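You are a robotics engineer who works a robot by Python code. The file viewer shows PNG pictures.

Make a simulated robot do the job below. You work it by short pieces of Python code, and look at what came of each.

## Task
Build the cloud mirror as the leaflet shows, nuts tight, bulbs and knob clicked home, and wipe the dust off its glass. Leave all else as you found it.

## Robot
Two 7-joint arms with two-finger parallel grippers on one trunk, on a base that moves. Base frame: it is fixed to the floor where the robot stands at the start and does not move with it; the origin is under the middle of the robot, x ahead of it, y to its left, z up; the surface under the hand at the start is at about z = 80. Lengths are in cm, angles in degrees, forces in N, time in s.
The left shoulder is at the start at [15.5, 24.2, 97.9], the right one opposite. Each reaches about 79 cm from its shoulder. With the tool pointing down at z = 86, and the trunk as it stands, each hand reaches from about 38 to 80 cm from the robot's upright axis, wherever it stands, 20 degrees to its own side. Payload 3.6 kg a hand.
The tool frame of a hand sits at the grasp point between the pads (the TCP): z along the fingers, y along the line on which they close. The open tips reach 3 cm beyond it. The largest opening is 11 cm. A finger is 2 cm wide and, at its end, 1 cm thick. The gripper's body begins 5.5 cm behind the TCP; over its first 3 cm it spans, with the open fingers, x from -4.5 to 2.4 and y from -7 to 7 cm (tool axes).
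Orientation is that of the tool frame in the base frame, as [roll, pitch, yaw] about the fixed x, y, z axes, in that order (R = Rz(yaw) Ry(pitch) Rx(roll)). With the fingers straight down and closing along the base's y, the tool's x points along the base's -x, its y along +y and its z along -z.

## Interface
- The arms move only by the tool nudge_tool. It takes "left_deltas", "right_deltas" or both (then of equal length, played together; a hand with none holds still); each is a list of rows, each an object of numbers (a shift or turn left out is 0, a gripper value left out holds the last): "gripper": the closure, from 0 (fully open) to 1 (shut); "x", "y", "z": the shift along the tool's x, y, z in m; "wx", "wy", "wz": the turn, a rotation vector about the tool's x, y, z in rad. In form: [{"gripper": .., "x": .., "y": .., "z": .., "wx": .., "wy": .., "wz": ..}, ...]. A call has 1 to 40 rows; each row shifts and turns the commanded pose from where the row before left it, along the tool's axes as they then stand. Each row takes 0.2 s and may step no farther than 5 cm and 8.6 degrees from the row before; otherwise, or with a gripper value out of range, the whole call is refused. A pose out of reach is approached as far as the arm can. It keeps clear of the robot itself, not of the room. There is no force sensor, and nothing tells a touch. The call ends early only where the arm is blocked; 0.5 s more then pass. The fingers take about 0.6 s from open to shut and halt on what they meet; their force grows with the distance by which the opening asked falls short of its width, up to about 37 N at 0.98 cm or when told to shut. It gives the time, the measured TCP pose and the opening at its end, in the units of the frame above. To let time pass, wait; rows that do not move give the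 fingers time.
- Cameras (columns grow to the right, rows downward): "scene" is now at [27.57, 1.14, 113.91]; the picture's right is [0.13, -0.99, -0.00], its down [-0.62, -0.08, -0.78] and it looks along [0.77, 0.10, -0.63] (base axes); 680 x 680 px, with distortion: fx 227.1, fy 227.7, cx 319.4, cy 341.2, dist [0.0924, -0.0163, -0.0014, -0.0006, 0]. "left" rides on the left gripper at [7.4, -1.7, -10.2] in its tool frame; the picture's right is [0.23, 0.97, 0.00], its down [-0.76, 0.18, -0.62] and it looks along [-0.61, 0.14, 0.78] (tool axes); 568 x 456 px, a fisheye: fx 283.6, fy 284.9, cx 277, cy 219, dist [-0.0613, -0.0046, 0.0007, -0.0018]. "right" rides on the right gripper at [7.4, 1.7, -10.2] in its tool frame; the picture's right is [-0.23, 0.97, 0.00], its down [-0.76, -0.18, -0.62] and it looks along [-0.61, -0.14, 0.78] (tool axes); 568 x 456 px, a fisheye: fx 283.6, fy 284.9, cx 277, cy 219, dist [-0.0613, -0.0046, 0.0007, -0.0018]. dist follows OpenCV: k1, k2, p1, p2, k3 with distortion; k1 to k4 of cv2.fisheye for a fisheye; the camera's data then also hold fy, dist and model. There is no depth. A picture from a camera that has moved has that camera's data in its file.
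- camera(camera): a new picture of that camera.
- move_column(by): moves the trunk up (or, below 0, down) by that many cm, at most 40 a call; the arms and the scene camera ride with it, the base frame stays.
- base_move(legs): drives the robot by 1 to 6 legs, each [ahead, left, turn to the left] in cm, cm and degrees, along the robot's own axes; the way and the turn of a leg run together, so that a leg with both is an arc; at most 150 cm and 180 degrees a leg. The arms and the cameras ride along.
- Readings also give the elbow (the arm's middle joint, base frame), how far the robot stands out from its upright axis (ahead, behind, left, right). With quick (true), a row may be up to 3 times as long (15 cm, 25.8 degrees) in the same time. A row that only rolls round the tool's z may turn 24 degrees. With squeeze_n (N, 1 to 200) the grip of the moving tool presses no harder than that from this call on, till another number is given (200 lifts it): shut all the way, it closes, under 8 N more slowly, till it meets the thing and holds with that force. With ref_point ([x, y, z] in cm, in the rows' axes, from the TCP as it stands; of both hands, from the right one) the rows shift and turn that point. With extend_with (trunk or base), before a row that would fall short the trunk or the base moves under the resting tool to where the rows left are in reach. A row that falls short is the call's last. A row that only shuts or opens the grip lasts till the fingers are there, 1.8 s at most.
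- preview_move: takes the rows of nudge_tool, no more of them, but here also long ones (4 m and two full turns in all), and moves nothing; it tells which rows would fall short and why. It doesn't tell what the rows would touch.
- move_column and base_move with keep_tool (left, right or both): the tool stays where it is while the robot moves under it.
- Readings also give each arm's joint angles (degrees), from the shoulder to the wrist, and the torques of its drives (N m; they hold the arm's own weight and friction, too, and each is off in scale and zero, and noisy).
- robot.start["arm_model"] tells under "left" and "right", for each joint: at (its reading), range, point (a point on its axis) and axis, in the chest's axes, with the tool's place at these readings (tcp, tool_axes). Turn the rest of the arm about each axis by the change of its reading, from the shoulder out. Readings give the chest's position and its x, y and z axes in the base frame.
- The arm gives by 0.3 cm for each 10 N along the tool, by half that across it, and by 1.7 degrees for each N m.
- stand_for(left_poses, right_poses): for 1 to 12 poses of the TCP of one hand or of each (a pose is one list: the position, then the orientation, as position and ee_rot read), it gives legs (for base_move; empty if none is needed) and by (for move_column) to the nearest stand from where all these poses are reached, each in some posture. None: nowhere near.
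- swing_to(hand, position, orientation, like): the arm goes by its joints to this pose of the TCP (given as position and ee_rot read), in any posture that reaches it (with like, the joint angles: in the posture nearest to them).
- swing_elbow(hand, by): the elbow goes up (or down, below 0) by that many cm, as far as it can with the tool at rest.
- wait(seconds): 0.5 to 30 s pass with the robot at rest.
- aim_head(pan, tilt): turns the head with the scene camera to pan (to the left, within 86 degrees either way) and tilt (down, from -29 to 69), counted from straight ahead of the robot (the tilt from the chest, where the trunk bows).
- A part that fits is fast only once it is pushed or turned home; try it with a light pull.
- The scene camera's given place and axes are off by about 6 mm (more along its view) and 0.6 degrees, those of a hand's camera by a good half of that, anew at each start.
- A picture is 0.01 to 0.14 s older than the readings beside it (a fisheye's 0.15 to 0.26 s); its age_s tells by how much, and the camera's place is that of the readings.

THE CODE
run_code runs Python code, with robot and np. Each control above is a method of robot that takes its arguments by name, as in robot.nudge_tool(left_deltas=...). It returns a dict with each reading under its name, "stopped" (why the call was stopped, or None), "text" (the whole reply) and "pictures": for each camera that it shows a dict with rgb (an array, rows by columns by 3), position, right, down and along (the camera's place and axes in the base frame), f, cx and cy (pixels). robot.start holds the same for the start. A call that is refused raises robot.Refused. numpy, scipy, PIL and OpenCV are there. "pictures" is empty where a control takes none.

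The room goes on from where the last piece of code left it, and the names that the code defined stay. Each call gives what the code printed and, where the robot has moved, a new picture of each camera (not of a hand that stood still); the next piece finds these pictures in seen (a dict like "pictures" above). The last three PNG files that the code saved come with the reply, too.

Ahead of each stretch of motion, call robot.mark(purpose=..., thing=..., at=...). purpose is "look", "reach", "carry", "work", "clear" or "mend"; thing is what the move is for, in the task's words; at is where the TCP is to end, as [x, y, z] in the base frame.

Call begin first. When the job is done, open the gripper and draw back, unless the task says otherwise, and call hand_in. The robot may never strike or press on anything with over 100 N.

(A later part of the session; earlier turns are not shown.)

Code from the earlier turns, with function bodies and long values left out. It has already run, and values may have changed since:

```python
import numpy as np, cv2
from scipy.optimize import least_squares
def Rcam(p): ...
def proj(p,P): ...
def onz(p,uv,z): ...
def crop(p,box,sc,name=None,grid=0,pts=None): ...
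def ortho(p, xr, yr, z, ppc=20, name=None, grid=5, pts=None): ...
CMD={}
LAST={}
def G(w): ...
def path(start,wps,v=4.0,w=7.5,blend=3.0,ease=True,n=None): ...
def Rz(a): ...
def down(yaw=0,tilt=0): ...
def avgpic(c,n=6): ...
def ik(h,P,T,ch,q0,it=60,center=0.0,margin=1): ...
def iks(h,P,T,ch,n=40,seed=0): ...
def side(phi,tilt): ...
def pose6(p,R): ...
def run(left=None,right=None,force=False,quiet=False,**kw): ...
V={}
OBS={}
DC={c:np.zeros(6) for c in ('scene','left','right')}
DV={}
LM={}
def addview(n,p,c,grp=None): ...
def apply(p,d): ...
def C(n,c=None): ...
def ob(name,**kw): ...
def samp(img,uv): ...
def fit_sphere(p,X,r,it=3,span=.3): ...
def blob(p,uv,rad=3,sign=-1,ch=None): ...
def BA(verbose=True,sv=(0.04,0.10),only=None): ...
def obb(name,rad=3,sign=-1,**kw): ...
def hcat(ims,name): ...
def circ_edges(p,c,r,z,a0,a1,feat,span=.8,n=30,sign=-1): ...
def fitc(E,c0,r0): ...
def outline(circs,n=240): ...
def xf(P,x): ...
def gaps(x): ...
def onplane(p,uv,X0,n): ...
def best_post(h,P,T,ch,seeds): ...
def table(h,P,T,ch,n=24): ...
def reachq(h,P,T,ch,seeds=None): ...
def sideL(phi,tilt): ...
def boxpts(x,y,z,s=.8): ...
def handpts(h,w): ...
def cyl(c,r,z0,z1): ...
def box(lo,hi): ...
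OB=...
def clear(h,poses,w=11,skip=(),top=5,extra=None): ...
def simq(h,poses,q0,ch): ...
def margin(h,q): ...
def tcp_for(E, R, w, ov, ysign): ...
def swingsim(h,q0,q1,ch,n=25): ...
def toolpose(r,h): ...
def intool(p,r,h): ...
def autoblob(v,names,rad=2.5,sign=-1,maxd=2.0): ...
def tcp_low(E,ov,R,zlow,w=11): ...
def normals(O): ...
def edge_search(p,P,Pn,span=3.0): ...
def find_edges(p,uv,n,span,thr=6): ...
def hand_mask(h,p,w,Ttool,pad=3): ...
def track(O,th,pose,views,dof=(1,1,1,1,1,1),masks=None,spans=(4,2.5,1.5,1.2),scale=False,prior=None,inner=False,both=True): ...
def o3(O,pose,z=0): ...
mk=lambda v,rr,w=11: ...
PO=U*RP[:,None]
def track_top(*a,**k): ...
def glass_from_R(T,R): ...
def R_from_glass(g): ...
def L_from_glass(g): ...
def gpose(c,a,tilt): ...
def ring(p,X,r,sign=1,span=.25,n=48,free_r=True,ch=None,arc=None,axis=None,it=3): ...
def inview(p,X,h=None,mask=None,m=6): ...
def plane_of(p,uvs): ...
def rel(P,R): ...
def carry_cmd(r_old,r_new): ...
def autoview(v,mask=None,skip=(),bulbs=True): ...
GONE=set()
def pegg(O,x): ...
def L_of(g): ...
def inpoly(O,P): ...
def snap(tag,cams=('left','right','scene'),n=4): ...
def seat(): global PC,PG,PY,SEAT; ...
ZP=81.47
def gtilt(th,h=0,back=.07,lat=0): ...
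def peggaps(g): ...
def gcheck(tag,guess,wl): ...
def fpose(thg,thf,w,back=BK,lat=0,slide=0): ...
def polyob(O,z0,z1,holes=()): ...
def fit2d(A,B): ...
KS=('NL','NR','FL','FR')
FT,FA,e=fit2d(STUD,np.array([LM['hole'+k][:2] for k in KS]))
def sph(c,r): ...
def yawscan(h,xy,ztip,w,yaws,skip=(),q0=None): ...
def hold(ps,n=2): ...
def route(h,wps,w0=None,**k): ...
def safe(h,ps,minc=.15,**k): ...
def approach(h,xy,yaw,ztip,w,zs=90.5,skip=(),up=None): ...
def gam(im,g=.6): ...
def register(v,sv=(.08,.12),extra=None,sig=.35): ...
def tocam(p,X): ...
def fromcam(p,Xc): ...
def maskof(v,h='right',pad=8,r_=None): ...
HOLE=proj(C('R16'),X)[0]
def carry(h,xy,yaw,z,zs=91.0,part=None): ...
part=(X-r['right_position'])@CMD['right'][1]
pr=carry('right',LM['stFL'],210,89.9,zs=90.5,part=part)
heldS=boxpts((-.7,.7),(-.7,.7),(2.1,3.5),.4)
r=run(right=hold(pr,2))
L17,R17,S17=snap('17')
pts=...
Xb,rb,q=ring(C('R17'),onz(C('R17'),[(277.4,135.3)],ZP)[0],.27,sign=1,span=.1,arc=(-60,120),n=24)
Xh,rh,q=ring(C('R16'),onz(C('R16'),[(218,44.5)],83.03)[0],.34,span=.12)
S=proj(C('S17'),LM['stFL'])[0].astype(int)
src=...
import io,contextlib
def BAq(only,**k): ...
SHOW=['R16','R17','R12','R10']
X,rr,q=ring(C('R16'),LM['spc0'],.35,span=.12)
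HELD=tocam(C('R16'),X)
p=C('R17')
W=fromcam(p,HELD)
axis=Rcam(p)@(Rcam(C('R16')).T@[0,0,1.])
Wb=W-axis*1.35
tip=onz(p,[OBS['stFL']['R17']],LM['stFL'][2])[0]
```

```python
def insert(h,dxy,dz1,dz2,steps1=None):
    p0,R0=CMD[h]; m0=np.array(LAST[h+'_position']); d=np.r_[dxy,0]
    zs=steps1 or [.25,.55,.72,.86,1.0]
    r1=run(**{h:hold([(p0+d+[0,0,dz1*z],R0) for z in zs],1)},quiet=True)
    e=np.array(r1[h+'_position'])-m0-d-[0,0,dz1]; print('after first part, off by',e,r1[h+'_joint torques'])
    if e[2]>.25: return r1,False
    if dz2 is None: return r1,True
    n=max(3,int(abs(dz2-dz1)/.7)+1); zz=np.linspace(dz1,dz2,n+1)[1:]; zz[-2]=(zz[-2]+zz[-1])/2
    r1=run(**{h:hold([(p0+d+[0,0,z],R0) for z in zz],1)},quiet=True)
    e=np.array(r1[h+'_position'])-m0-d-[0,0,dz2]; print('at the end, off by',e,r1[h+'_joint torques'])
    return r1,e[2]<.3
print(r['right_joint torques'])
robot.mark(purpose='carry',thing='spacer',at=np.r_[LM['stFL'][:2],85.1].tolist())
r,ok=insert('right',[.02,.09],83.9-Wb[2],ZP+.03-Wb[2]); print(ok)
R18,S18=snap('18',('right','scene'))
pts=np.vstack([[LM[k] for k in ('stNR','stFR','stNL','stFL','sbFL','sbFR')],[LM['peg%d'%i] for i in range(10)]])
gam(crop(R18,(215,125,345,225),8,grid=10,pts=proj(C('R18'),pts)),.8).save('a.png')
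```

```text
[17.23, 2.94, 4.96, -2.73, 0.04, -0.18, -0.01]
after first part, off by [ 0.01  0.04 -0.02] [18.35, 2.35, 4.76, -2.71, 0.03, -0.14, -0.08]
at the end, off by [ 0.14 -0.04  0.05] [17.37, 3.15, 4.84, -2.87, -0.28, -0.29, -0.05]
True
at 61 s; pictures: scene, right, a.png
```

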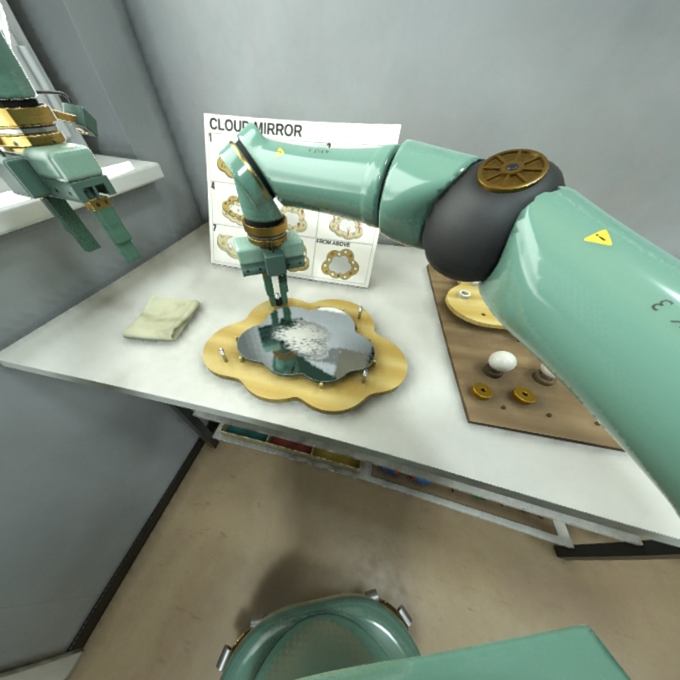

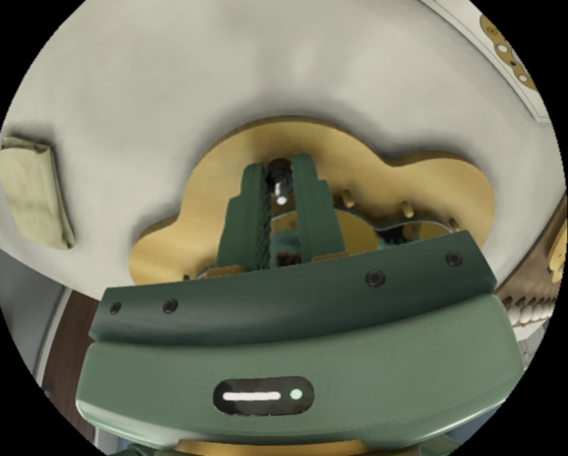

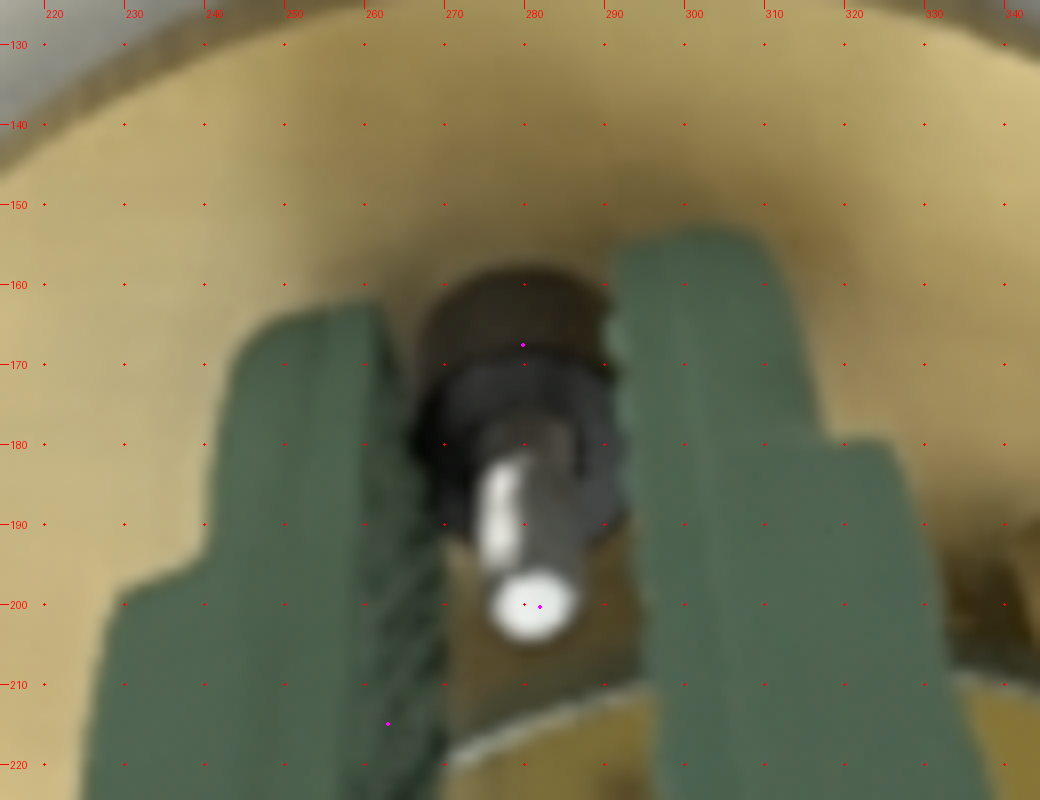

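```python
TAG=[18]
def tag(): TAG[0]+=1; return str(TAG[0])
def release_and_approach(h,xy,yaw,ztip,w,wrel,zs=90.5):
    p0,R0=CMD[h]; R_=down(yaw)
    a=[(p0,R0,G(wrel)),(p0,R0,G(wrel)),(p0+[0,0,.6],R0,G(wrel)),(p0+[0,0,2.2],R0,G(wrel))]
    z1=max(zs,p0[2]+4.5)
    a+=path(a[-1],[(np.r_[p0[:2],z1],R0,G(wrel)),(np.r_[xy[:2],zs],R_,G(w)),(np.r_[xy[:2],ztip+3+2.2],R_,G(w))],v=4.7,w=8.2,blend=3)
    a+=[(np.r_[xy[:2],ztip+3+d],R_,G(w)) for d in (1.0,.25,0,0)]
    return a
def grip(h,n=1,**k):
    p0,R0=CMD[h]; return run(**{h:[(p0,R0,1.0)]*(1+n)},quiet=True,**k)
def stud_base(v,k,z=None):
    p=C(v); X=LM['sb'+k].copy(); d=np.array(p['position'])-X; a=np.degrees(np.arctan2(d[1],d[0]))
    Xb,rb,q=ring(p,X,.265,sign=1,span=.2,arc=(a-85,a+85),n=24,free_r=False); Xb,rb,q=ring(p,Xb,.265,sign=1,span=.08,arc=(a-88,a+88),n=24,free_r=False)
    return Xb,q
def fetch_spacer(k,yaw,stud,yaw2,w=2.8):
    global r,HELD,AXC,Wb
    pr=release_and_approach('right',LM[k],yaw,81.0,w,2.2); safe('right',pr[4:],skip=(k,)+tuple(SKIP))
    robot.mark(purpose='reach',thing='spacer',at=pr[-1][0].tolist())
    r=run(right=pr); r=grip('right'); print('grip',r['right_grip_width']); assert 1.3<r['right_grip_width']<1.5
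    v='R'+tag(); addview(v,avgpic('right',4),'right'); GONE.add(k); OB.pop(k,None)
    autoview(v,maskof(v,pad=14)); register(v)
    X,rr,q=ring(C(v),LM[k],.35,span=.13); print('bore',X-LM[k],rr,q); HELD=tocam(C(v),X); AXC=Rcam(C(v)).T@[0,0,1.]; print(HELD)
    im1=gam(crop(V[v],(240,140,320,220),6,pts=proj(C(v),X)))
    part=(X-r['right_position'])@CMD['right'][1]
    pr=carry('right',LM['st'+stud],yaw2,90.1,zs=90.6,part=part); safe('right',pr[1:],w=1.4,extra=heldS)
    robot.mark(purpose='carry',thing='spacer',at=np.r_[LM['st'+stud][:2],85.1].tolist())
    r=run(right=hold(pr,2))
    v='R'+tag(); addview(v,avgpic('right',4),'right'); p=C(v)
    Xb,q=stud_base(v,stud); Wb=fromcam(p,HELD-AXC*1.35); print(v,'stud base',Xb,Xb-LM['sb'+stud],q,'spacer bottom',Wb,'offset',(Xb-Wb)[:2])
    im2=gam(crop(V[v],(235,115,325,205),9,grid=10,pts=proj(p,[Xb,np.r_[Xb[:2],84.53],fromcam(p,HELD)])),.8); hcat([im1,im2],'a.png')
    return v,Xb
SKIP=[]; OB.pop('spc0',None); OB['onFL']=cyl(LM['stFL'],.7,80,82.9)
v,Xb=fetch_spacer('spc1',165,'NL',120)
```

```text
right clear [(('tip', 'tray'), (0.35, 19)), (('tip', 'table'), (0.7, 18)), (('tip', 'nut2'), (1.02, 16))]
t 65.9 stopped None
right [48.33, -7.68, 84.18] [179.8, -0.1, -15.2] w 2.76 q [126.1, 112.1, -88.5, 125.7, -134.2, 132.0, -1.3] cmd-meas [-0.01 -0.08 -0.18] [0.2 0.  0.2]
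grip 1.49
R19 Xbulb0(-2.0,1.8) bulb1(-1.5,-0.3) bulb2(-2.3,-0.3) bulb3(-3.4,-0.9) bulb4(-2.7,-1.8) nut2(-1.3,-0.5)
R19 reg [ 0.13  0.03  0.05  0.02 -0.03  0.04] n 5 rms 0.16
bore [-0.03  0.02  0.  ] 0.3493049265284059 (48, 0.015)
[ 0.18 -1.89 14.4 ]
right clear [(('held', 'tray'), (1.65, 0)), (('tip', 'nut2'), (1.85, 0)), (('held', 'table'), (2.0, 0))]
t 71.0 stopped None
right [46.14, 56.36, 89.99] [179.9, -0.1, -59.8] w 1.49 q [120.9, -9.5, -79.6, 70.8, -129.2, 126.3, 114.7] cmd-meas [ 0.24 -0.1   0.11] [ 0.1 -0.  -0.2]
R20 stud base [46.45 56.37 81.43] [0.09 0.13 0.  ] (24, 0.006) spacer bottom [46.33 56.4  86.53] offset [ 0.12 -0.03]
at 71 s; pictures: scene, right, a.png
```

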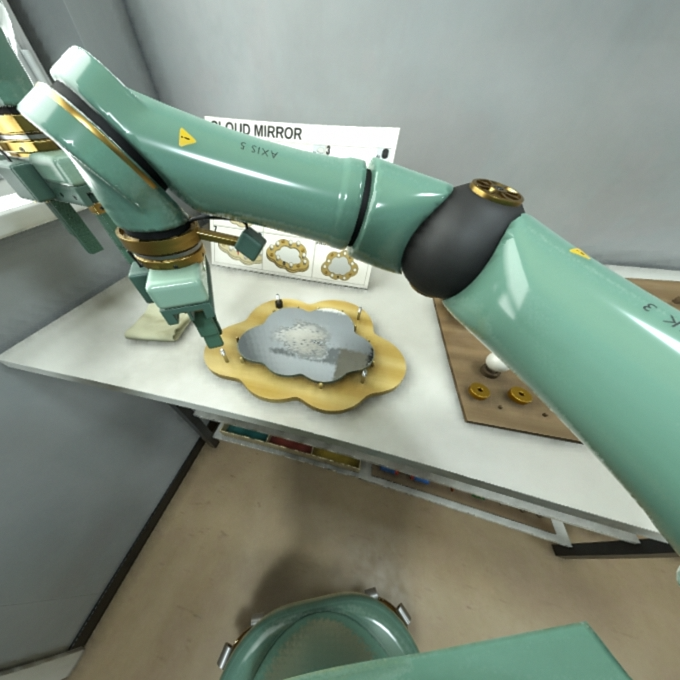

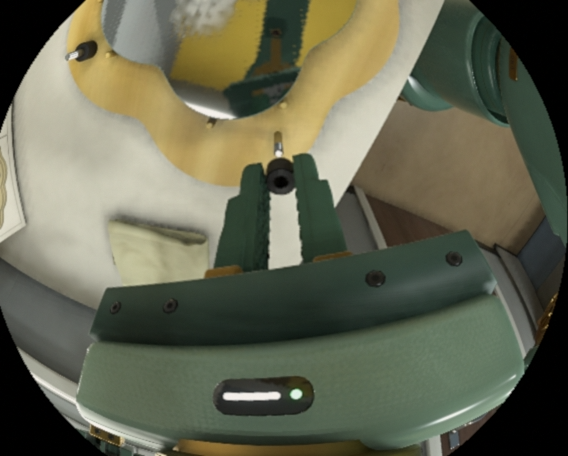

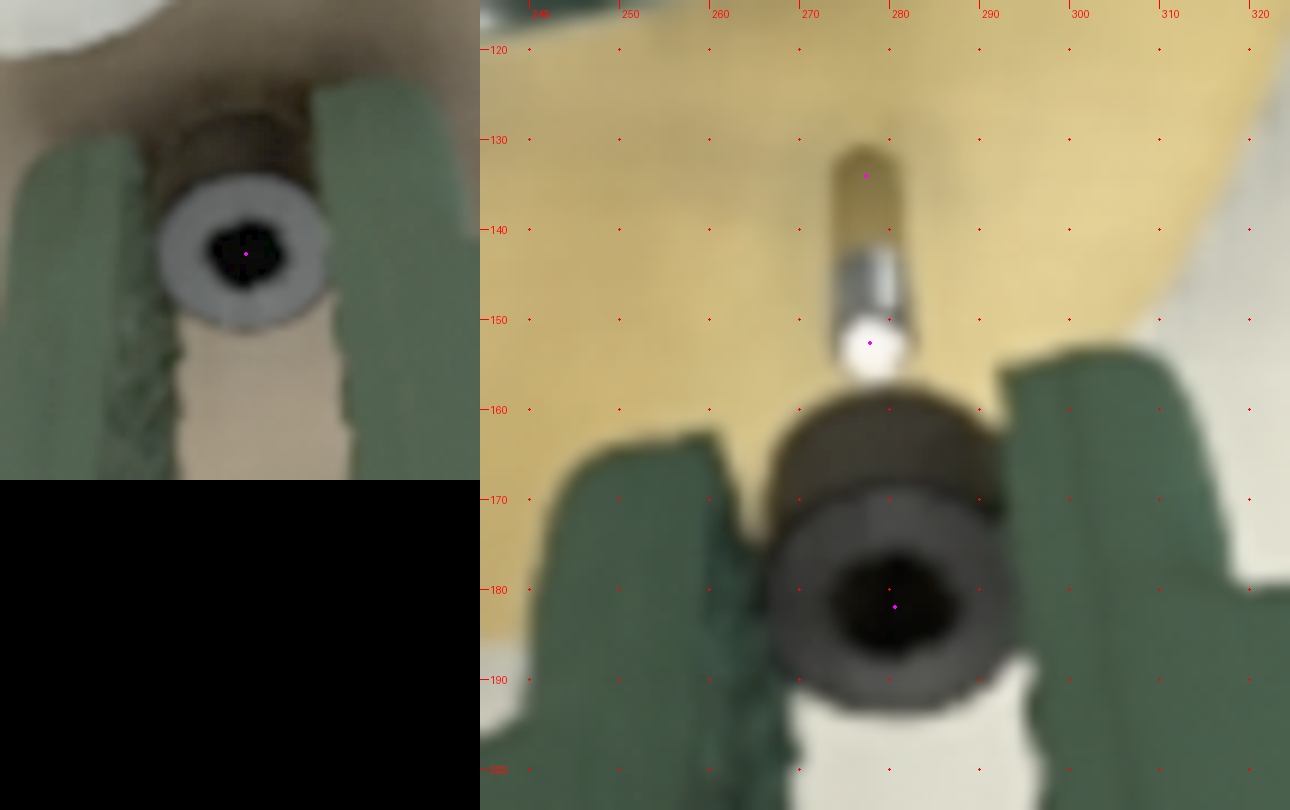

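```python
def seat_spacer(v,Xb,stud,tipuv=None):
    global r
    p=C(v); tgt=Xb[:2].copy()
    if tipuv is not None:
        tp=onz(p,[tipuv],84.53)[0]; print('tip-base',tp[:2]-tgt); tgt=(tgt+tp[:2])/2
    robot.mark(purpose='carry',thing='spacer',at=np.r_[LM['st'+stud][:2],85.1].tolist())
    r,ok=insert('right',tgt-Wb[:2],83.9-Wb[2],ZP+.03-Wb[2]); assert ok
    OB['on'+stud]=cyl(LM['st'+stud],.75,80,82.9)
    im=gam(crop(robot.camera(camera='right')['pictures']['right'],(240,140,320,220),6),.8); im.save('b.png')
seat_spacer(v,Xb,'NL',(278.2,153.4))
v,Xb=fetch_spacer('spc2',100,'FR',125,w=2.6)
```

```text
tip-base [-0.04  0.05]
after first part, off by [ 0.12  0.02 -0.05] [15.34, 2.14, 7.52, -0.43, -0.01, -0.12, -0.1]
at the end, off by [0.19 0.1  0.27] [14.47, 2.07, 7.39, -0.37, -0.3, -0.5, -0.02]
right clear [(('tip', 'tray'), (0.35, 25)), (('tip', 'table'), (0.7, 24)), (('tip', 'nut3'), (0.74, 25))]
t 80.1 stopped None
right [52.92, -33.05, 84.19] [179.8, 0.0, -79.6] w 2.6 q [92.5, 104.4, -67.4, 63.3, -126.5, 117.1, 18.3] cmd-meas [-0.04  0.04 -0.19] [ 0.  -0.2 -0.4]
grip 1.42
R21 bulb7(-2.5,-2.5) spc3(-2.1,-1.9)
R21 reg [ 0.09  0.09  0.01 -0.03  0.04 -0.01] n 2 rms 0.13
bore [0.01 0.08 0.  ] 0.349761667770719 (46, 0.031)
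[ 0.21 -1.93 14.39]
right clear [(('tip', 'bulb7'), (0.82, 0)), (('tip', 'bulb6'), (0.91, 0)), (('held', 'bulb7'), (1.12, 0))]
t 85.4 stopped None
right [61.64, 34.59, 90.21] [179.8, -0.1, -55.0] w 1.42 q [117.5, 28.6, -76.5, 88.1, -136.0, 134.9, 83.2] cmd-meas [-0.06  0.1  -0.11] [ 0.2 -0.1  0. ]
R22 stud base [61.72 34.81 81.41] [0.12 0.12 0.  ] (24, 0.006) spacer bottom [61.69 34.73 86.68] offset [0.02 0.08]
at 85 s; pictures: scene, right, b.png, a.png
```

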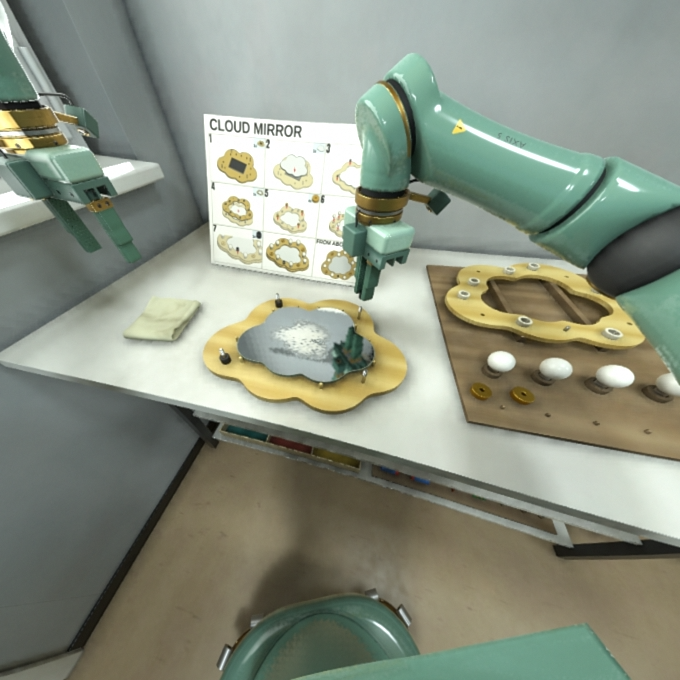

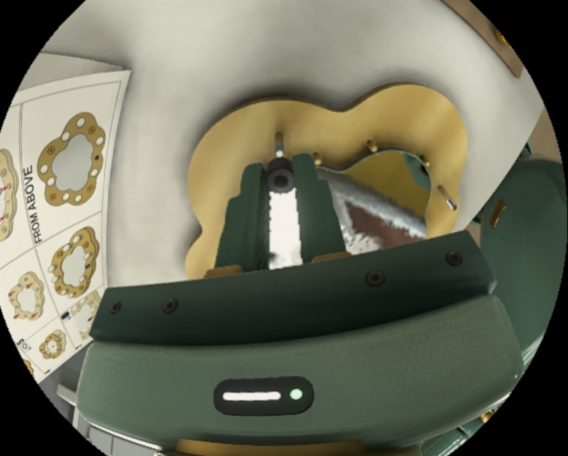

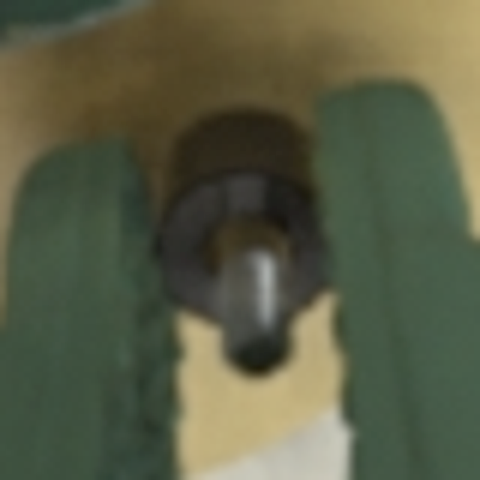

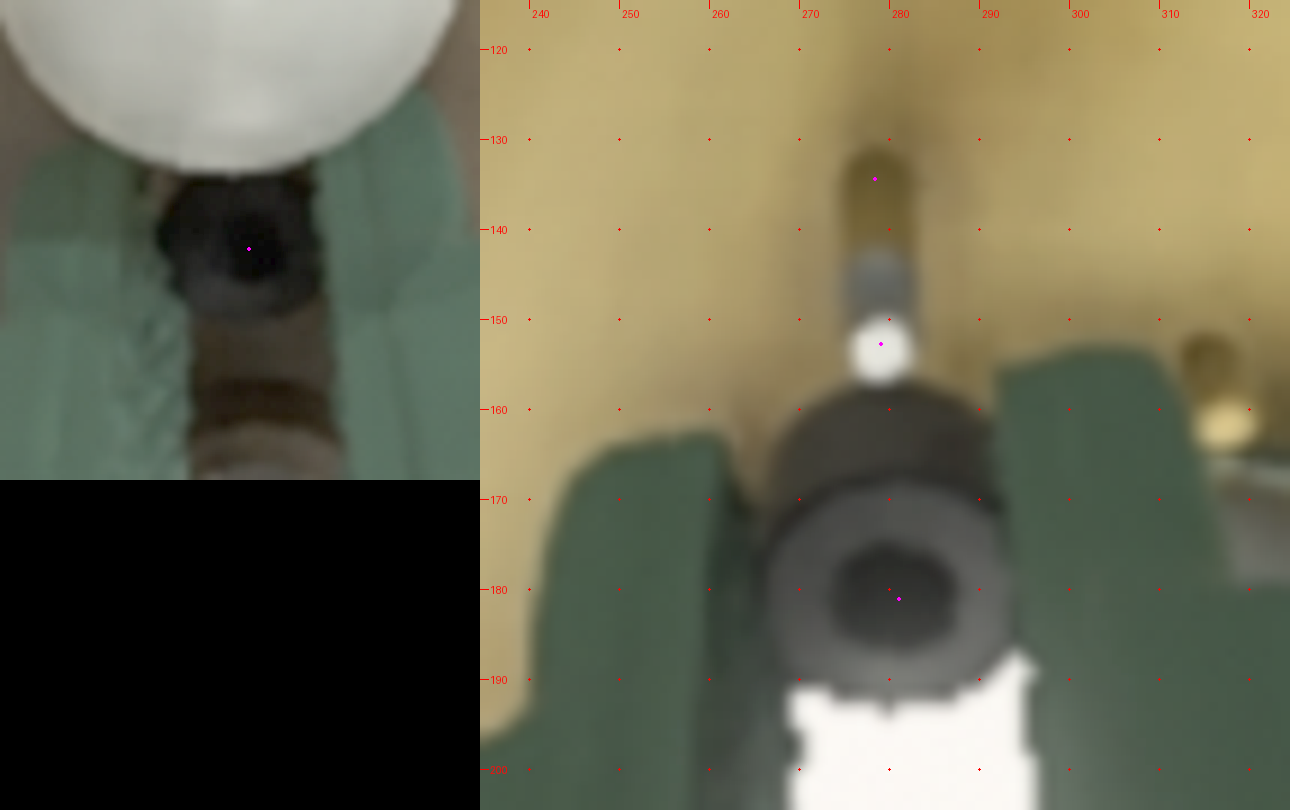

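```python
def refit_held(v):
    global HELD,Wb
    p=C(v); X,rr,q=ring(p,fromcam(p,HELD),.35,span=.12); print('bore refit',X-fromcam(p,HELD),rr,q)
    if q[1]<.02: HELD=tocam(p,X)
    Wb=fromcam(p,HELD-AXC*1.35)
refit_held(v); ZP0=ZP; ZP=ZP0+.05
seat_spacer(v,Xb,'FR',(279.1,153.4))
v,Xb=fetch_spacer('spc3',180,'NR',230)
```

```text
bore refit [0.03 0.01 0.  ] 0.3714573344586014 (48, 0.006)
tip-base [-0.02  0.04]
after first part, off by [ 0.03  0.18 -0.04] [15.83, 1.01, 7.82, 0.52, 0.19, -0.13, -0.02]
at the end, off by [-0.09  0.13 -0.07] [16.03, -0.29, 7.92, 1.01, 0.35, -0.2, -0.05]
right clear [(('tip', 'tray'), (0.35, 22)), (('tip', 'table'), (0.7, 21)), (('tip', 'bulb7'), (1.46, 19))]
t 93.9 stopped None
right [49.0, -36.79, 84.26] [180.0, -0.2, 0.0] w 2.84 q [97.2, 107.3, -71.7, 58.1, -127.8, 117.5, -70.0] cmd-meas [ 0.06 -0.09 -0.26] [ 0.   0.2 -0. ]
grip 1.42
R23 Xbulb4(0.0,-0.9) bulb6(0.0,-1.5) bulb7(0.1,-2.0) bulb5(-0.0,-1.1) nut3(-0.4,-0.9)
R23 reg [ 0.01  0.06  0.01 -0.05 -0.02  0.05] n 4 rms 0.23
bore [-0.06 -0.08  0.  ] 0.44213937693029615 (40, 0.02)
[ 0.37 -1.95 14.42]
right clear [(('tip', 'bulb7'), (1.32, 0)), (('finger', 'bulb7'), (1.58, 0)), (('held', 'bulb7'), (1.6, 0))]
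t 99.2 stopped None
right [46.61, 33.41, 90.21] [179.9, 0.4, 49.9] w 1.42 q [111.7, 30.4, -67.4, 120.5, -132.9, 141.2, 5.1] cmd-meas [-0.1  -0.14 -0.11] [ 0.4 -0.2  0.1]
R24 stud base [46.54 33.26 81.41] [0.06 0.22 0.  ] (24, 0.007) spacer bottom [46.72 33.27 86.53] offset [-0.18 -0.01]
at 99 s; pictures: scene, right, b.png, a.png
```

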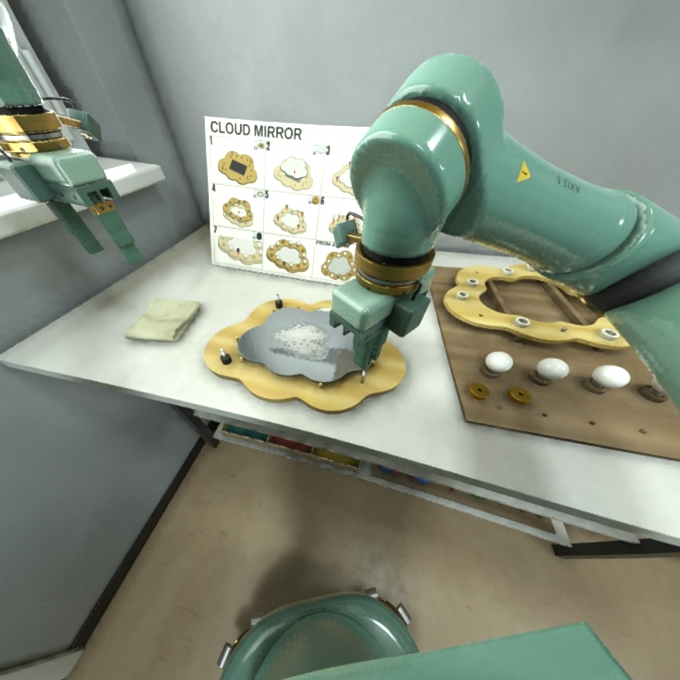

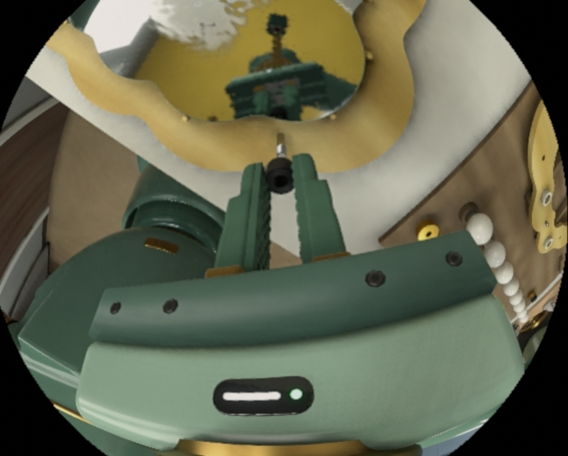

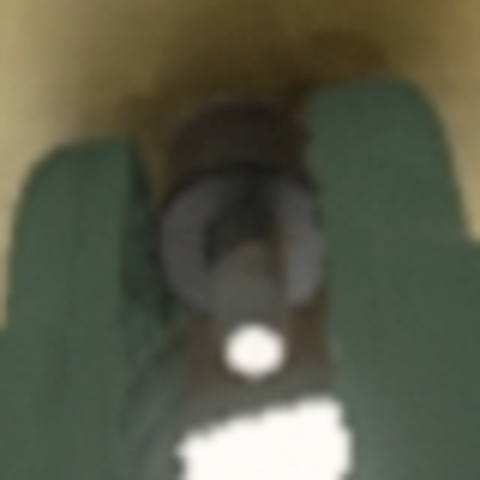

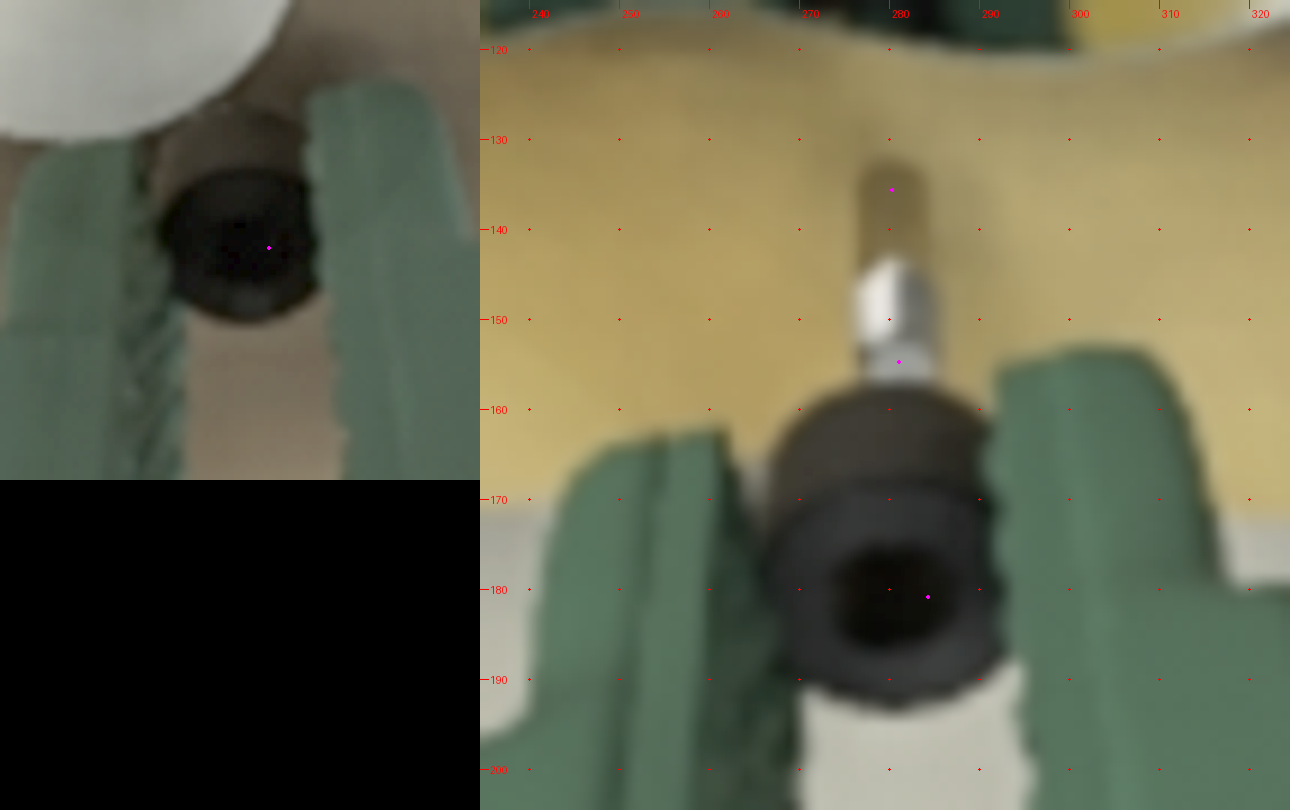

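```python
import inspect
HELD=np.array([.18,-1.95,14.4]); refit_held(v); print(HELD,Wb)
p=C(v); print(proj(p,fromcam(p,HELD)), onz(p,[(281.2,155.6)],84.53), Xb, ZP)
pts=[proj(p,fromcam(p,HELD))[0],proj(p,Xb)[0],(281.2,155.6)]
gam(crop(p,(250,135,310,205),10,pts=pts),.8).save('a.png')
```

```text
bore refit [-0.02 -0.    0.  ] 0.3666621770230675 (48, 0.007)
[ 0.17 -1.94 14.41] [46.6  33.43 86.54]
[[280.34 180.91]] [[46.5  33.21 84.53]] [46.54 33.26 81.41] 81.52
at 99 s; pictures: a.png
```

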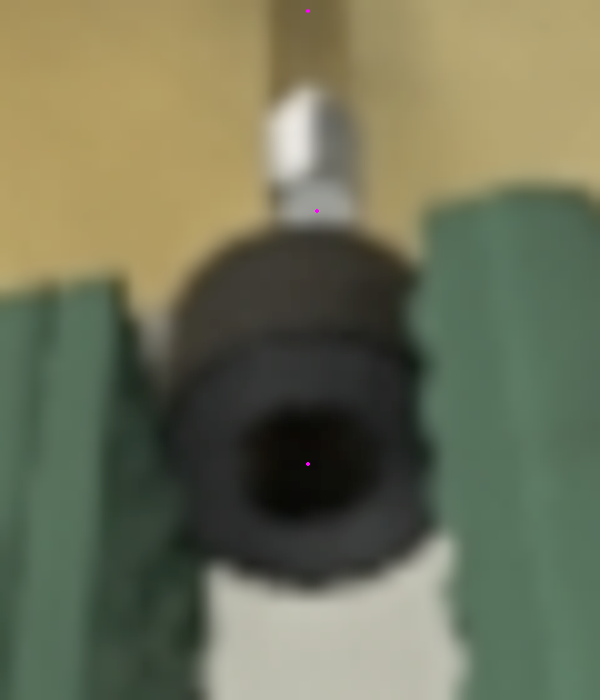

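```python
seat_spacer(v,Xb,'NR',(281.2,155.6))
```

```text
tip-base [-0.04 -0.05]
after first part, off by [-0.09 -0.02 -0.03] [13.06, 1.16, 7.41, -0.99, -0.37, -0.58, -0.07]
at the end, off by [-0.1  0.  -0.1] [12.24, 0.6, 7.58, -0.31, -0.41, -0.86, -0.01]
at 102 s; pictures: scene, right, b.png
```

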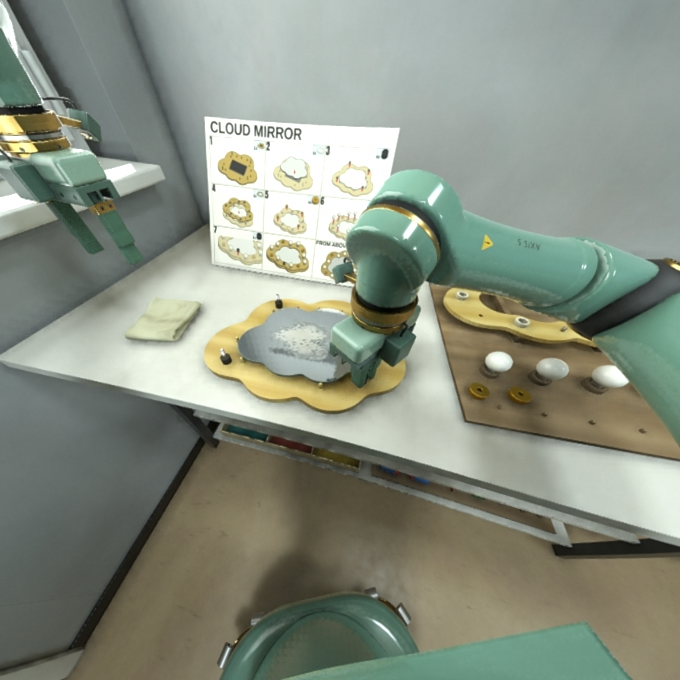

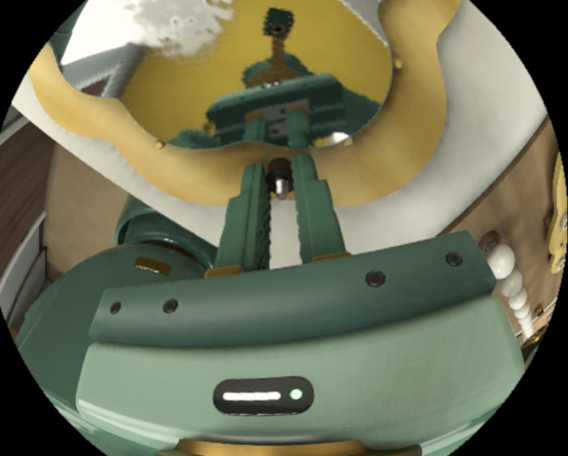

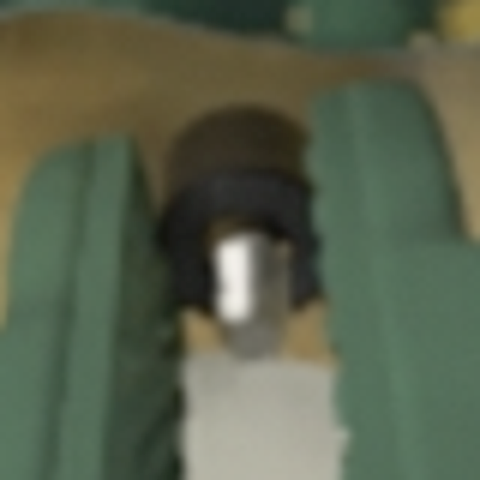

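```python
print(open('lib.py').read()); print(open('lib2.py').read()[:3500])
for k in V: 
    p=C(k); print(k,np.round(p['position'],0),np.round(p['along'],2),end=' | ')
```

```text
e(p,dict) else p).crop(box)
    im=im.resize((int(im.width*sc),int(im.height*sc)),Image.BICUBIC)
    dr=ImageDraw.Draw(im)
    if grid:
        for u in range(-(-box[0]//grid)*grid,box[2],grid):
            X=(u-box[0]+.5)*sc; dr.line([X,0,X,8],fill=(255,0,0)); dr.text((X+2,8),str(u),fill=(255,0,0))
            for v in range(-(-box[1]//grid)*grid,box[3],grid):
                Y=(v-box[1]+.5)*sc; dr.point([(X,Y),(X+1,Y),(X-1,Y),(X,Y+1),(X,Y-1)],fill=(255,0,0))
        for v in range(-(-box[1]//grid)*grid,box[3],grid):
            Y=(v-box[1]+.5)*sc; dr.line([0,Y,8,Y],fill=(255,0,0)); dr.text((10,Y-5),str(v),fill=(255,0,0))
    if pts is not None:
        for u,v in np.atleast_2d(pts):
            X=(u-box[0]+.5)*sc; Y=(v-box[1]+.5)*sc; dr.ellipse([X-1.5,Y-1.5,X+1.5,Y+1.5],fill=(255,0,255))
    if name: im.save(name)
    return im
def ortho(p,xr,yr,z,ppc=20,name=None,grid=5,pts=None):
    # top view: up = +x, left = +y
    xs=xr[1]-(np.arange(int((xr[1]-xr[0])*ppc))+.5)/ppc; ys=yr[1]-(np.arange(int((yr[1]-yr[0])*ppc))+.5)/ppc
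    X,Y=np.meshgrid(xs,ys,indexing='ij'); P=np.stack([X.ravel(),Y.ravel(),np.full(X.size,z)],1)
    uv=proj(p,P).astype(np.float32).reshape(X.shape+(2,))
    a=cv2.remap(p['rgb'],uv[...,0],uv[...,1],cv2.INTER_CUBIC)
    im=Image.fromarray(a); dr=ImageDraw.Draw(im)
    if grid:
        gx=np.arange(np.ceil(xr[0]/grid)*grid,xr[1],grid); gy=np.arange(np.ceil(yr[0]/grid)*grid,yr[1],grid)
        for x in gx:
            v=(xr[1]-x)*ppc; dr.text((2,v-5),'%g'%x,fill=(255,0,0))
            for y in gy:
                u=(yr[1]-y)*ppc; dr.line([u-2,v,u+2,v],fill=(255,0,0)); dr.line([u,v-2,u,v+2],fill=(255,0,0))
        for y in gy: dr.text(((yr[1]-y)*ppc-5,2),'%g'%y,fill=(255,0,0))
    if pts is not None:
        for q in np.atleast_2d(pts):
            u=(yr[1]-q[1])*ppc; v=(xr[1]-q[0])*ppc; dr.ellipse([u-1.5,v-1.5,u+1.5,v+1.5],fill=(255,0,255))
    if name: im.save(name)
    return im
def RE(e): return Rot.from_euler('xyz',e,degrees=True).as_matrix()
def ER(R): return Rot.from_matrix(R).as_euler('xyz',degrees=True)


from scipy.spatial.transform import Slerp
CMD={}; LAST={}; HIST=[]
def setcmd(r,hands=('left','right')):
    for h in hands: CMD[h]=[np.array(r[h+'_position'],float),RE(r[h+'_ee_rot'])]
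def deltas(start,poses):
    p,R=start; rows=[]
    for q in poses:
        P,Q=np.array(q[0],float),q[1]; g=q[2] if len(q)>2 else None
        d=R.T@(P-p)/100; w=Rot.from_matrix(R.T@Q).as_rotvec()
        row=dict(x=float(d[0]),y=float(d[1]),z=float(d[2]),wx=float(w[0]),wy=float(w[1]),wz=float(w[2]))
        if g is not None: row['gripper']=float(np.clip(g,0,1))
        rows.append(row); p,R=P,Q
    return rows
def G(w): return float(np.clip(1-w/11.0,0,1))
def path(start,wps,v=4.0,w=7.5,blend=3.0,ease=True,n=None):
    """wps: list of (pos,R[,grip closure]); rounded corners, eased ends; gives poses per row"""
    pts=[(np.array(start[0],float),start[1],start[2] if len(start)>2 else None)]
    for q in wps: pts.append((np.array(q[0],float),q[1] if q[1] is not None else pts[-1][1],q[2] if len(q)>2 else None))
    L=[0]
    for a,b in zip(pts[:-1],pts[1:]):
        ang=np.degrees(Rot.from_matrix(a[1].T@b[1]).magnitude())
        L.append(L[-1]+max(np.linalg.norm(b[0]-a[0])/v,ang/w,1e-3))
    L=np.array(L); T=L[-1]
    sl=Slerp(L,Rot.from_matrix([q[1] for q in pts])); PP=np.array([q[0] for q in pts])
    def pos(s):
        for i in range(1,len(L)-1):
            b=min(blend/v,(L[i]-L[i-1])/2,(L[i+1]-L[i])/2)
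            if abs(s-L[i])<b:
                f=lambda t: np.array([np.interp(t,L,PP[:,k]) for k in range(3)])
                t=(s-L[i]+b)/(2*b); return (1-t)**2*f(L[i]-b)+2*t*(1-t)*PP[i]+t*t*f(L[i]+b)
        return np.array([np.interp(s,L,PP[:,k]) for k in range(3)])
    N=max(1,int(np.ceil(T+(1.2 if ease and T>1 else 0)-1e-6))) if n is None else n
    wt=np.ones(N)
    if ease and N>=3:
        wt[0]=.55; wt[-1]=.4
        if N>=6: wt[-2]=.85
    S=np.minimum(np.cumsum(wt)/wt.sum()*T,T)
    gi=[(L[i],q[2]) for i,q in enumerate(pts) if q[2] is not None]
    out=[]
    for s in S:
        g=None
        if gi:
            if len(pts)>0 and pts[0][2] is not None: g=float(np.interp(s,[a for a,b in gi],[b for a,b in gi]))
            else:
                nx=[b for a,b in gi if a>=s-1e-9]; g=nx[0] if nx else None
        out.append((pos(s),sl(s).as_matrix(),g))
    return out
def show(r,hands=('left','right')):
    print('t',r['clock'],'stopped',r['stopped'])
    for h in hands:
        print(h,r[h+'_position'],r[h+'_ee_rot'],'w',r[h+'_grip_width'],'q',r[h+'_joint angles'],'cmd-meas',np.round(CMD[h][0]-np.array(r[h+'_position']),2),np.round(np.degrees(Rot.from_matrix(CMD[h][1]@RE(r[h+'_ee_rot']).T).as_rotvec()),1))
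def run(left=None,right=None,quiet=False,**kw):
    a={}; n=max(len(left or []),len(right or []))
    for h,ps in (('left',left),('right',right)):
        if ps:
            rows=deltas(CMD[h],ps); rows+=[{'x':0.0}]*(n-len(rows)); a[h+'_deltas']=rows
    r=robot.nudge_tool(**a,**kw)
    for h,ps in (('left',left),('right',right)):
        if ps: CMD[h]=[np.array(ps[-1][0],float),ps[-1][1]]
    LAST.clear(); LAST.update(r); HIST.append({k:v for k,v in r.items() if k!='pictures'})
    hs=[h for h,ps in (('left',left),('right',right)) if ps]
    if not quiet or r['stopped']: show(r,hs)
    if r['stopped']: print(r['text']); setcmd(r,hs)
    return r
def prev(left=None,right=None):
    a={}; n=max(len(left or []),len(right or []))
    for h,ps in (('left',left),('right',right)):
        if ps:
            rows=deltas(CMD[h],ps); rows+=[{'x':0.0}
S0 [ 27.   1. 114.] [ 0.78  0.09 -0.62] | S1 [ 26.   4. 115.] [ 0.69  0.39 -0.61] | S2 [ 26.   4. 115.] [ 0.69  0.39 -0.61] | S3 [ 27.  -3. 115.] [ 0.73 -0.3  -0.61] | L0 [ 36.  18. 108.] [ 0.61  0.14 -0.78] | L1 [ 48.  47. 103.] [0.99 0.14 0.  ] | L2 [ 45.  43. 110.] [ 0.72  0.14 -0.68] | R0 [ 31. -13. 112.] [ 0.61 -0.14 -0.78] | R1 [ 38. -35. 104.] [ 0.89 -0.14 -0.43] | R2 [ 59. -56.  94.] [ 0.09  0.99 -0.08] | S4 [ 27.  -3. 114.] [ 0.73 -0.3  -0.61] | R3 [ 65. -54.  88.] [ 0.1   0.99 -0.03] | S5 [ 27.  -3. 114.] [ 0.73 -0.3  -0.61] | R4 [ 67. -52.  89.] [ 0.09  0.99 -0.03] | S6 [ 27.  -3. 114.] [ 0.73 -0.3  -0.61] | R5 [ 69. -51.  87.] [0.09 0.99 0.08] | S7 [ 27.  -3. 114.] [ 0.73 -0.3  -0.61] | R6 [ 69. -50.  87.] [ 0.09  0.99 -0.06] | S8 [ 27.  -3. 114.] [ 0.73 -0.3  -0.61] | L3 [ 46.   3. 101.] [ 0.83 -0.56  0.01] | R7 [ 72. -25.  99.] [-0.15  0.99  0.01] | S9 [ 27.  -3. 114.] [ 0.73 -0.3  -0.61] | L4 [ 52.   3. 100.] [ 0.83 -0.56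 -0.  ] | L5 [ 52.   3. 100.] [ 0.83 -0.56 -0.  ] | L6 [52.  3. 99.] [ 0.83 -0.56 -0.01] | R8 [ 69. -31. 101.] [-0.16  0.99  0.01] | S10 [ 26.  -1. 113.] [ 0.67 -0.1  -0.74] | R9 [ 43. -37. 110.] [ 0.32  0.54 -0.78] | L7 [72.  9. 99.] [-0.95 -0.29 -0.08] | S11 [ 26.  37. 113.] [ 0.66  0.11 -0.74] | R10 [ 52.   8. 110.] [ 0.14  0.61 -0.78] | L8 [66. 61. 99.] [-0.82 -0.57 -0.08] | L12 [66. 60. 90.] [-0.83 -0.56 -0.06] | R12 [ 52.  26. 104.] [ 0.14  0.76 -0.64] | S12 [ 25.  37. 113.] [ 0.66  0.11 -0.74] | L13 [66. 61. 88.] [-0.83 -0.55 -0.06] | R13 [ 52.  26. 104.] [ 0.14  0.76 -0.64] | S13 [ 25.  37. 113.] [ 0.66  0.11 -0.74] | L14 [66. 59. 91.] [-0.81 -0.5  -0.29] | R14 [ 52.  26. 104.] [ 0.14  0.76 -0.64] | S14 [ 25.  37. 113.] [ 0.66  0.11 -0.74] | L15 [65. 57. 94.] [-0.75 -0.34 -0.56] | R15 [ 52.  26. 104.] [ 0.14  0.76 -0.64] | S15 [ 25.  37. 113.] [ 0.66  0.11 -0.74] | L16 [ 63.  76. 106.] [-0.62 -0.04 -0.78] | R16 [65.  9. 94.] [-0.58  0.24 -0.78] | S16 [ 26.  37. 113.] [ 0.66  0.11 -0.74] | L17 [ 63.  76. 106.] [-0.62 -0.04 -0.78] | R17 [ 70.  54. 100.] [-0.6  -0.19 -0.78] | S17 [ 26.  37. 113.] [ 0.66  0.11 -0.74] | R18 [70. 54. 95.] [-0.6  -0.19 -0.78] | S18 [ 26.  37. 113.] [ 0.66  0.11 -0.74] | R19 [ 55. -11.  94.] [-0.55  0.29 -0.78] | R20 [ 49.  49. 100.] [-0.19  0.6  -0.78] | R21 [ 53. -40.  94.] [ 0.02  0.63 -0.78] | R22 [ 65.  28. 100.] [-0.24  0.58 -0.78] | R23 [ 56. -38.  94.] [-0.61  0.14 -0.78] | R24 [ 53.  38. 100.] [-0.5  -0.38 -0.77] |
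at 102 s; pictures: none, as the robot has not moved
```

```python
FP=(np.r_[FT,83.02],Rz(FA))
ims=[]
for vv in ['R10','L0']:
    ims.append(gam(ortho(C(vv),(58,88),(-20,19),83.02,ppc=18,pts=np.vstack([o3(PO,FP)[::4],o3(PO*.6,FP)[::4]])),.8))
hcat(ims,'a.png')
gam(crop(V['R16'],(0,0,568,456),2),.8).save('b.png')
gam(crop(V['R19'],(0,0,568,456),2),.8).save('c.png')
```

```text
at 102 s; pictures: a.png, b.png, c.png
```

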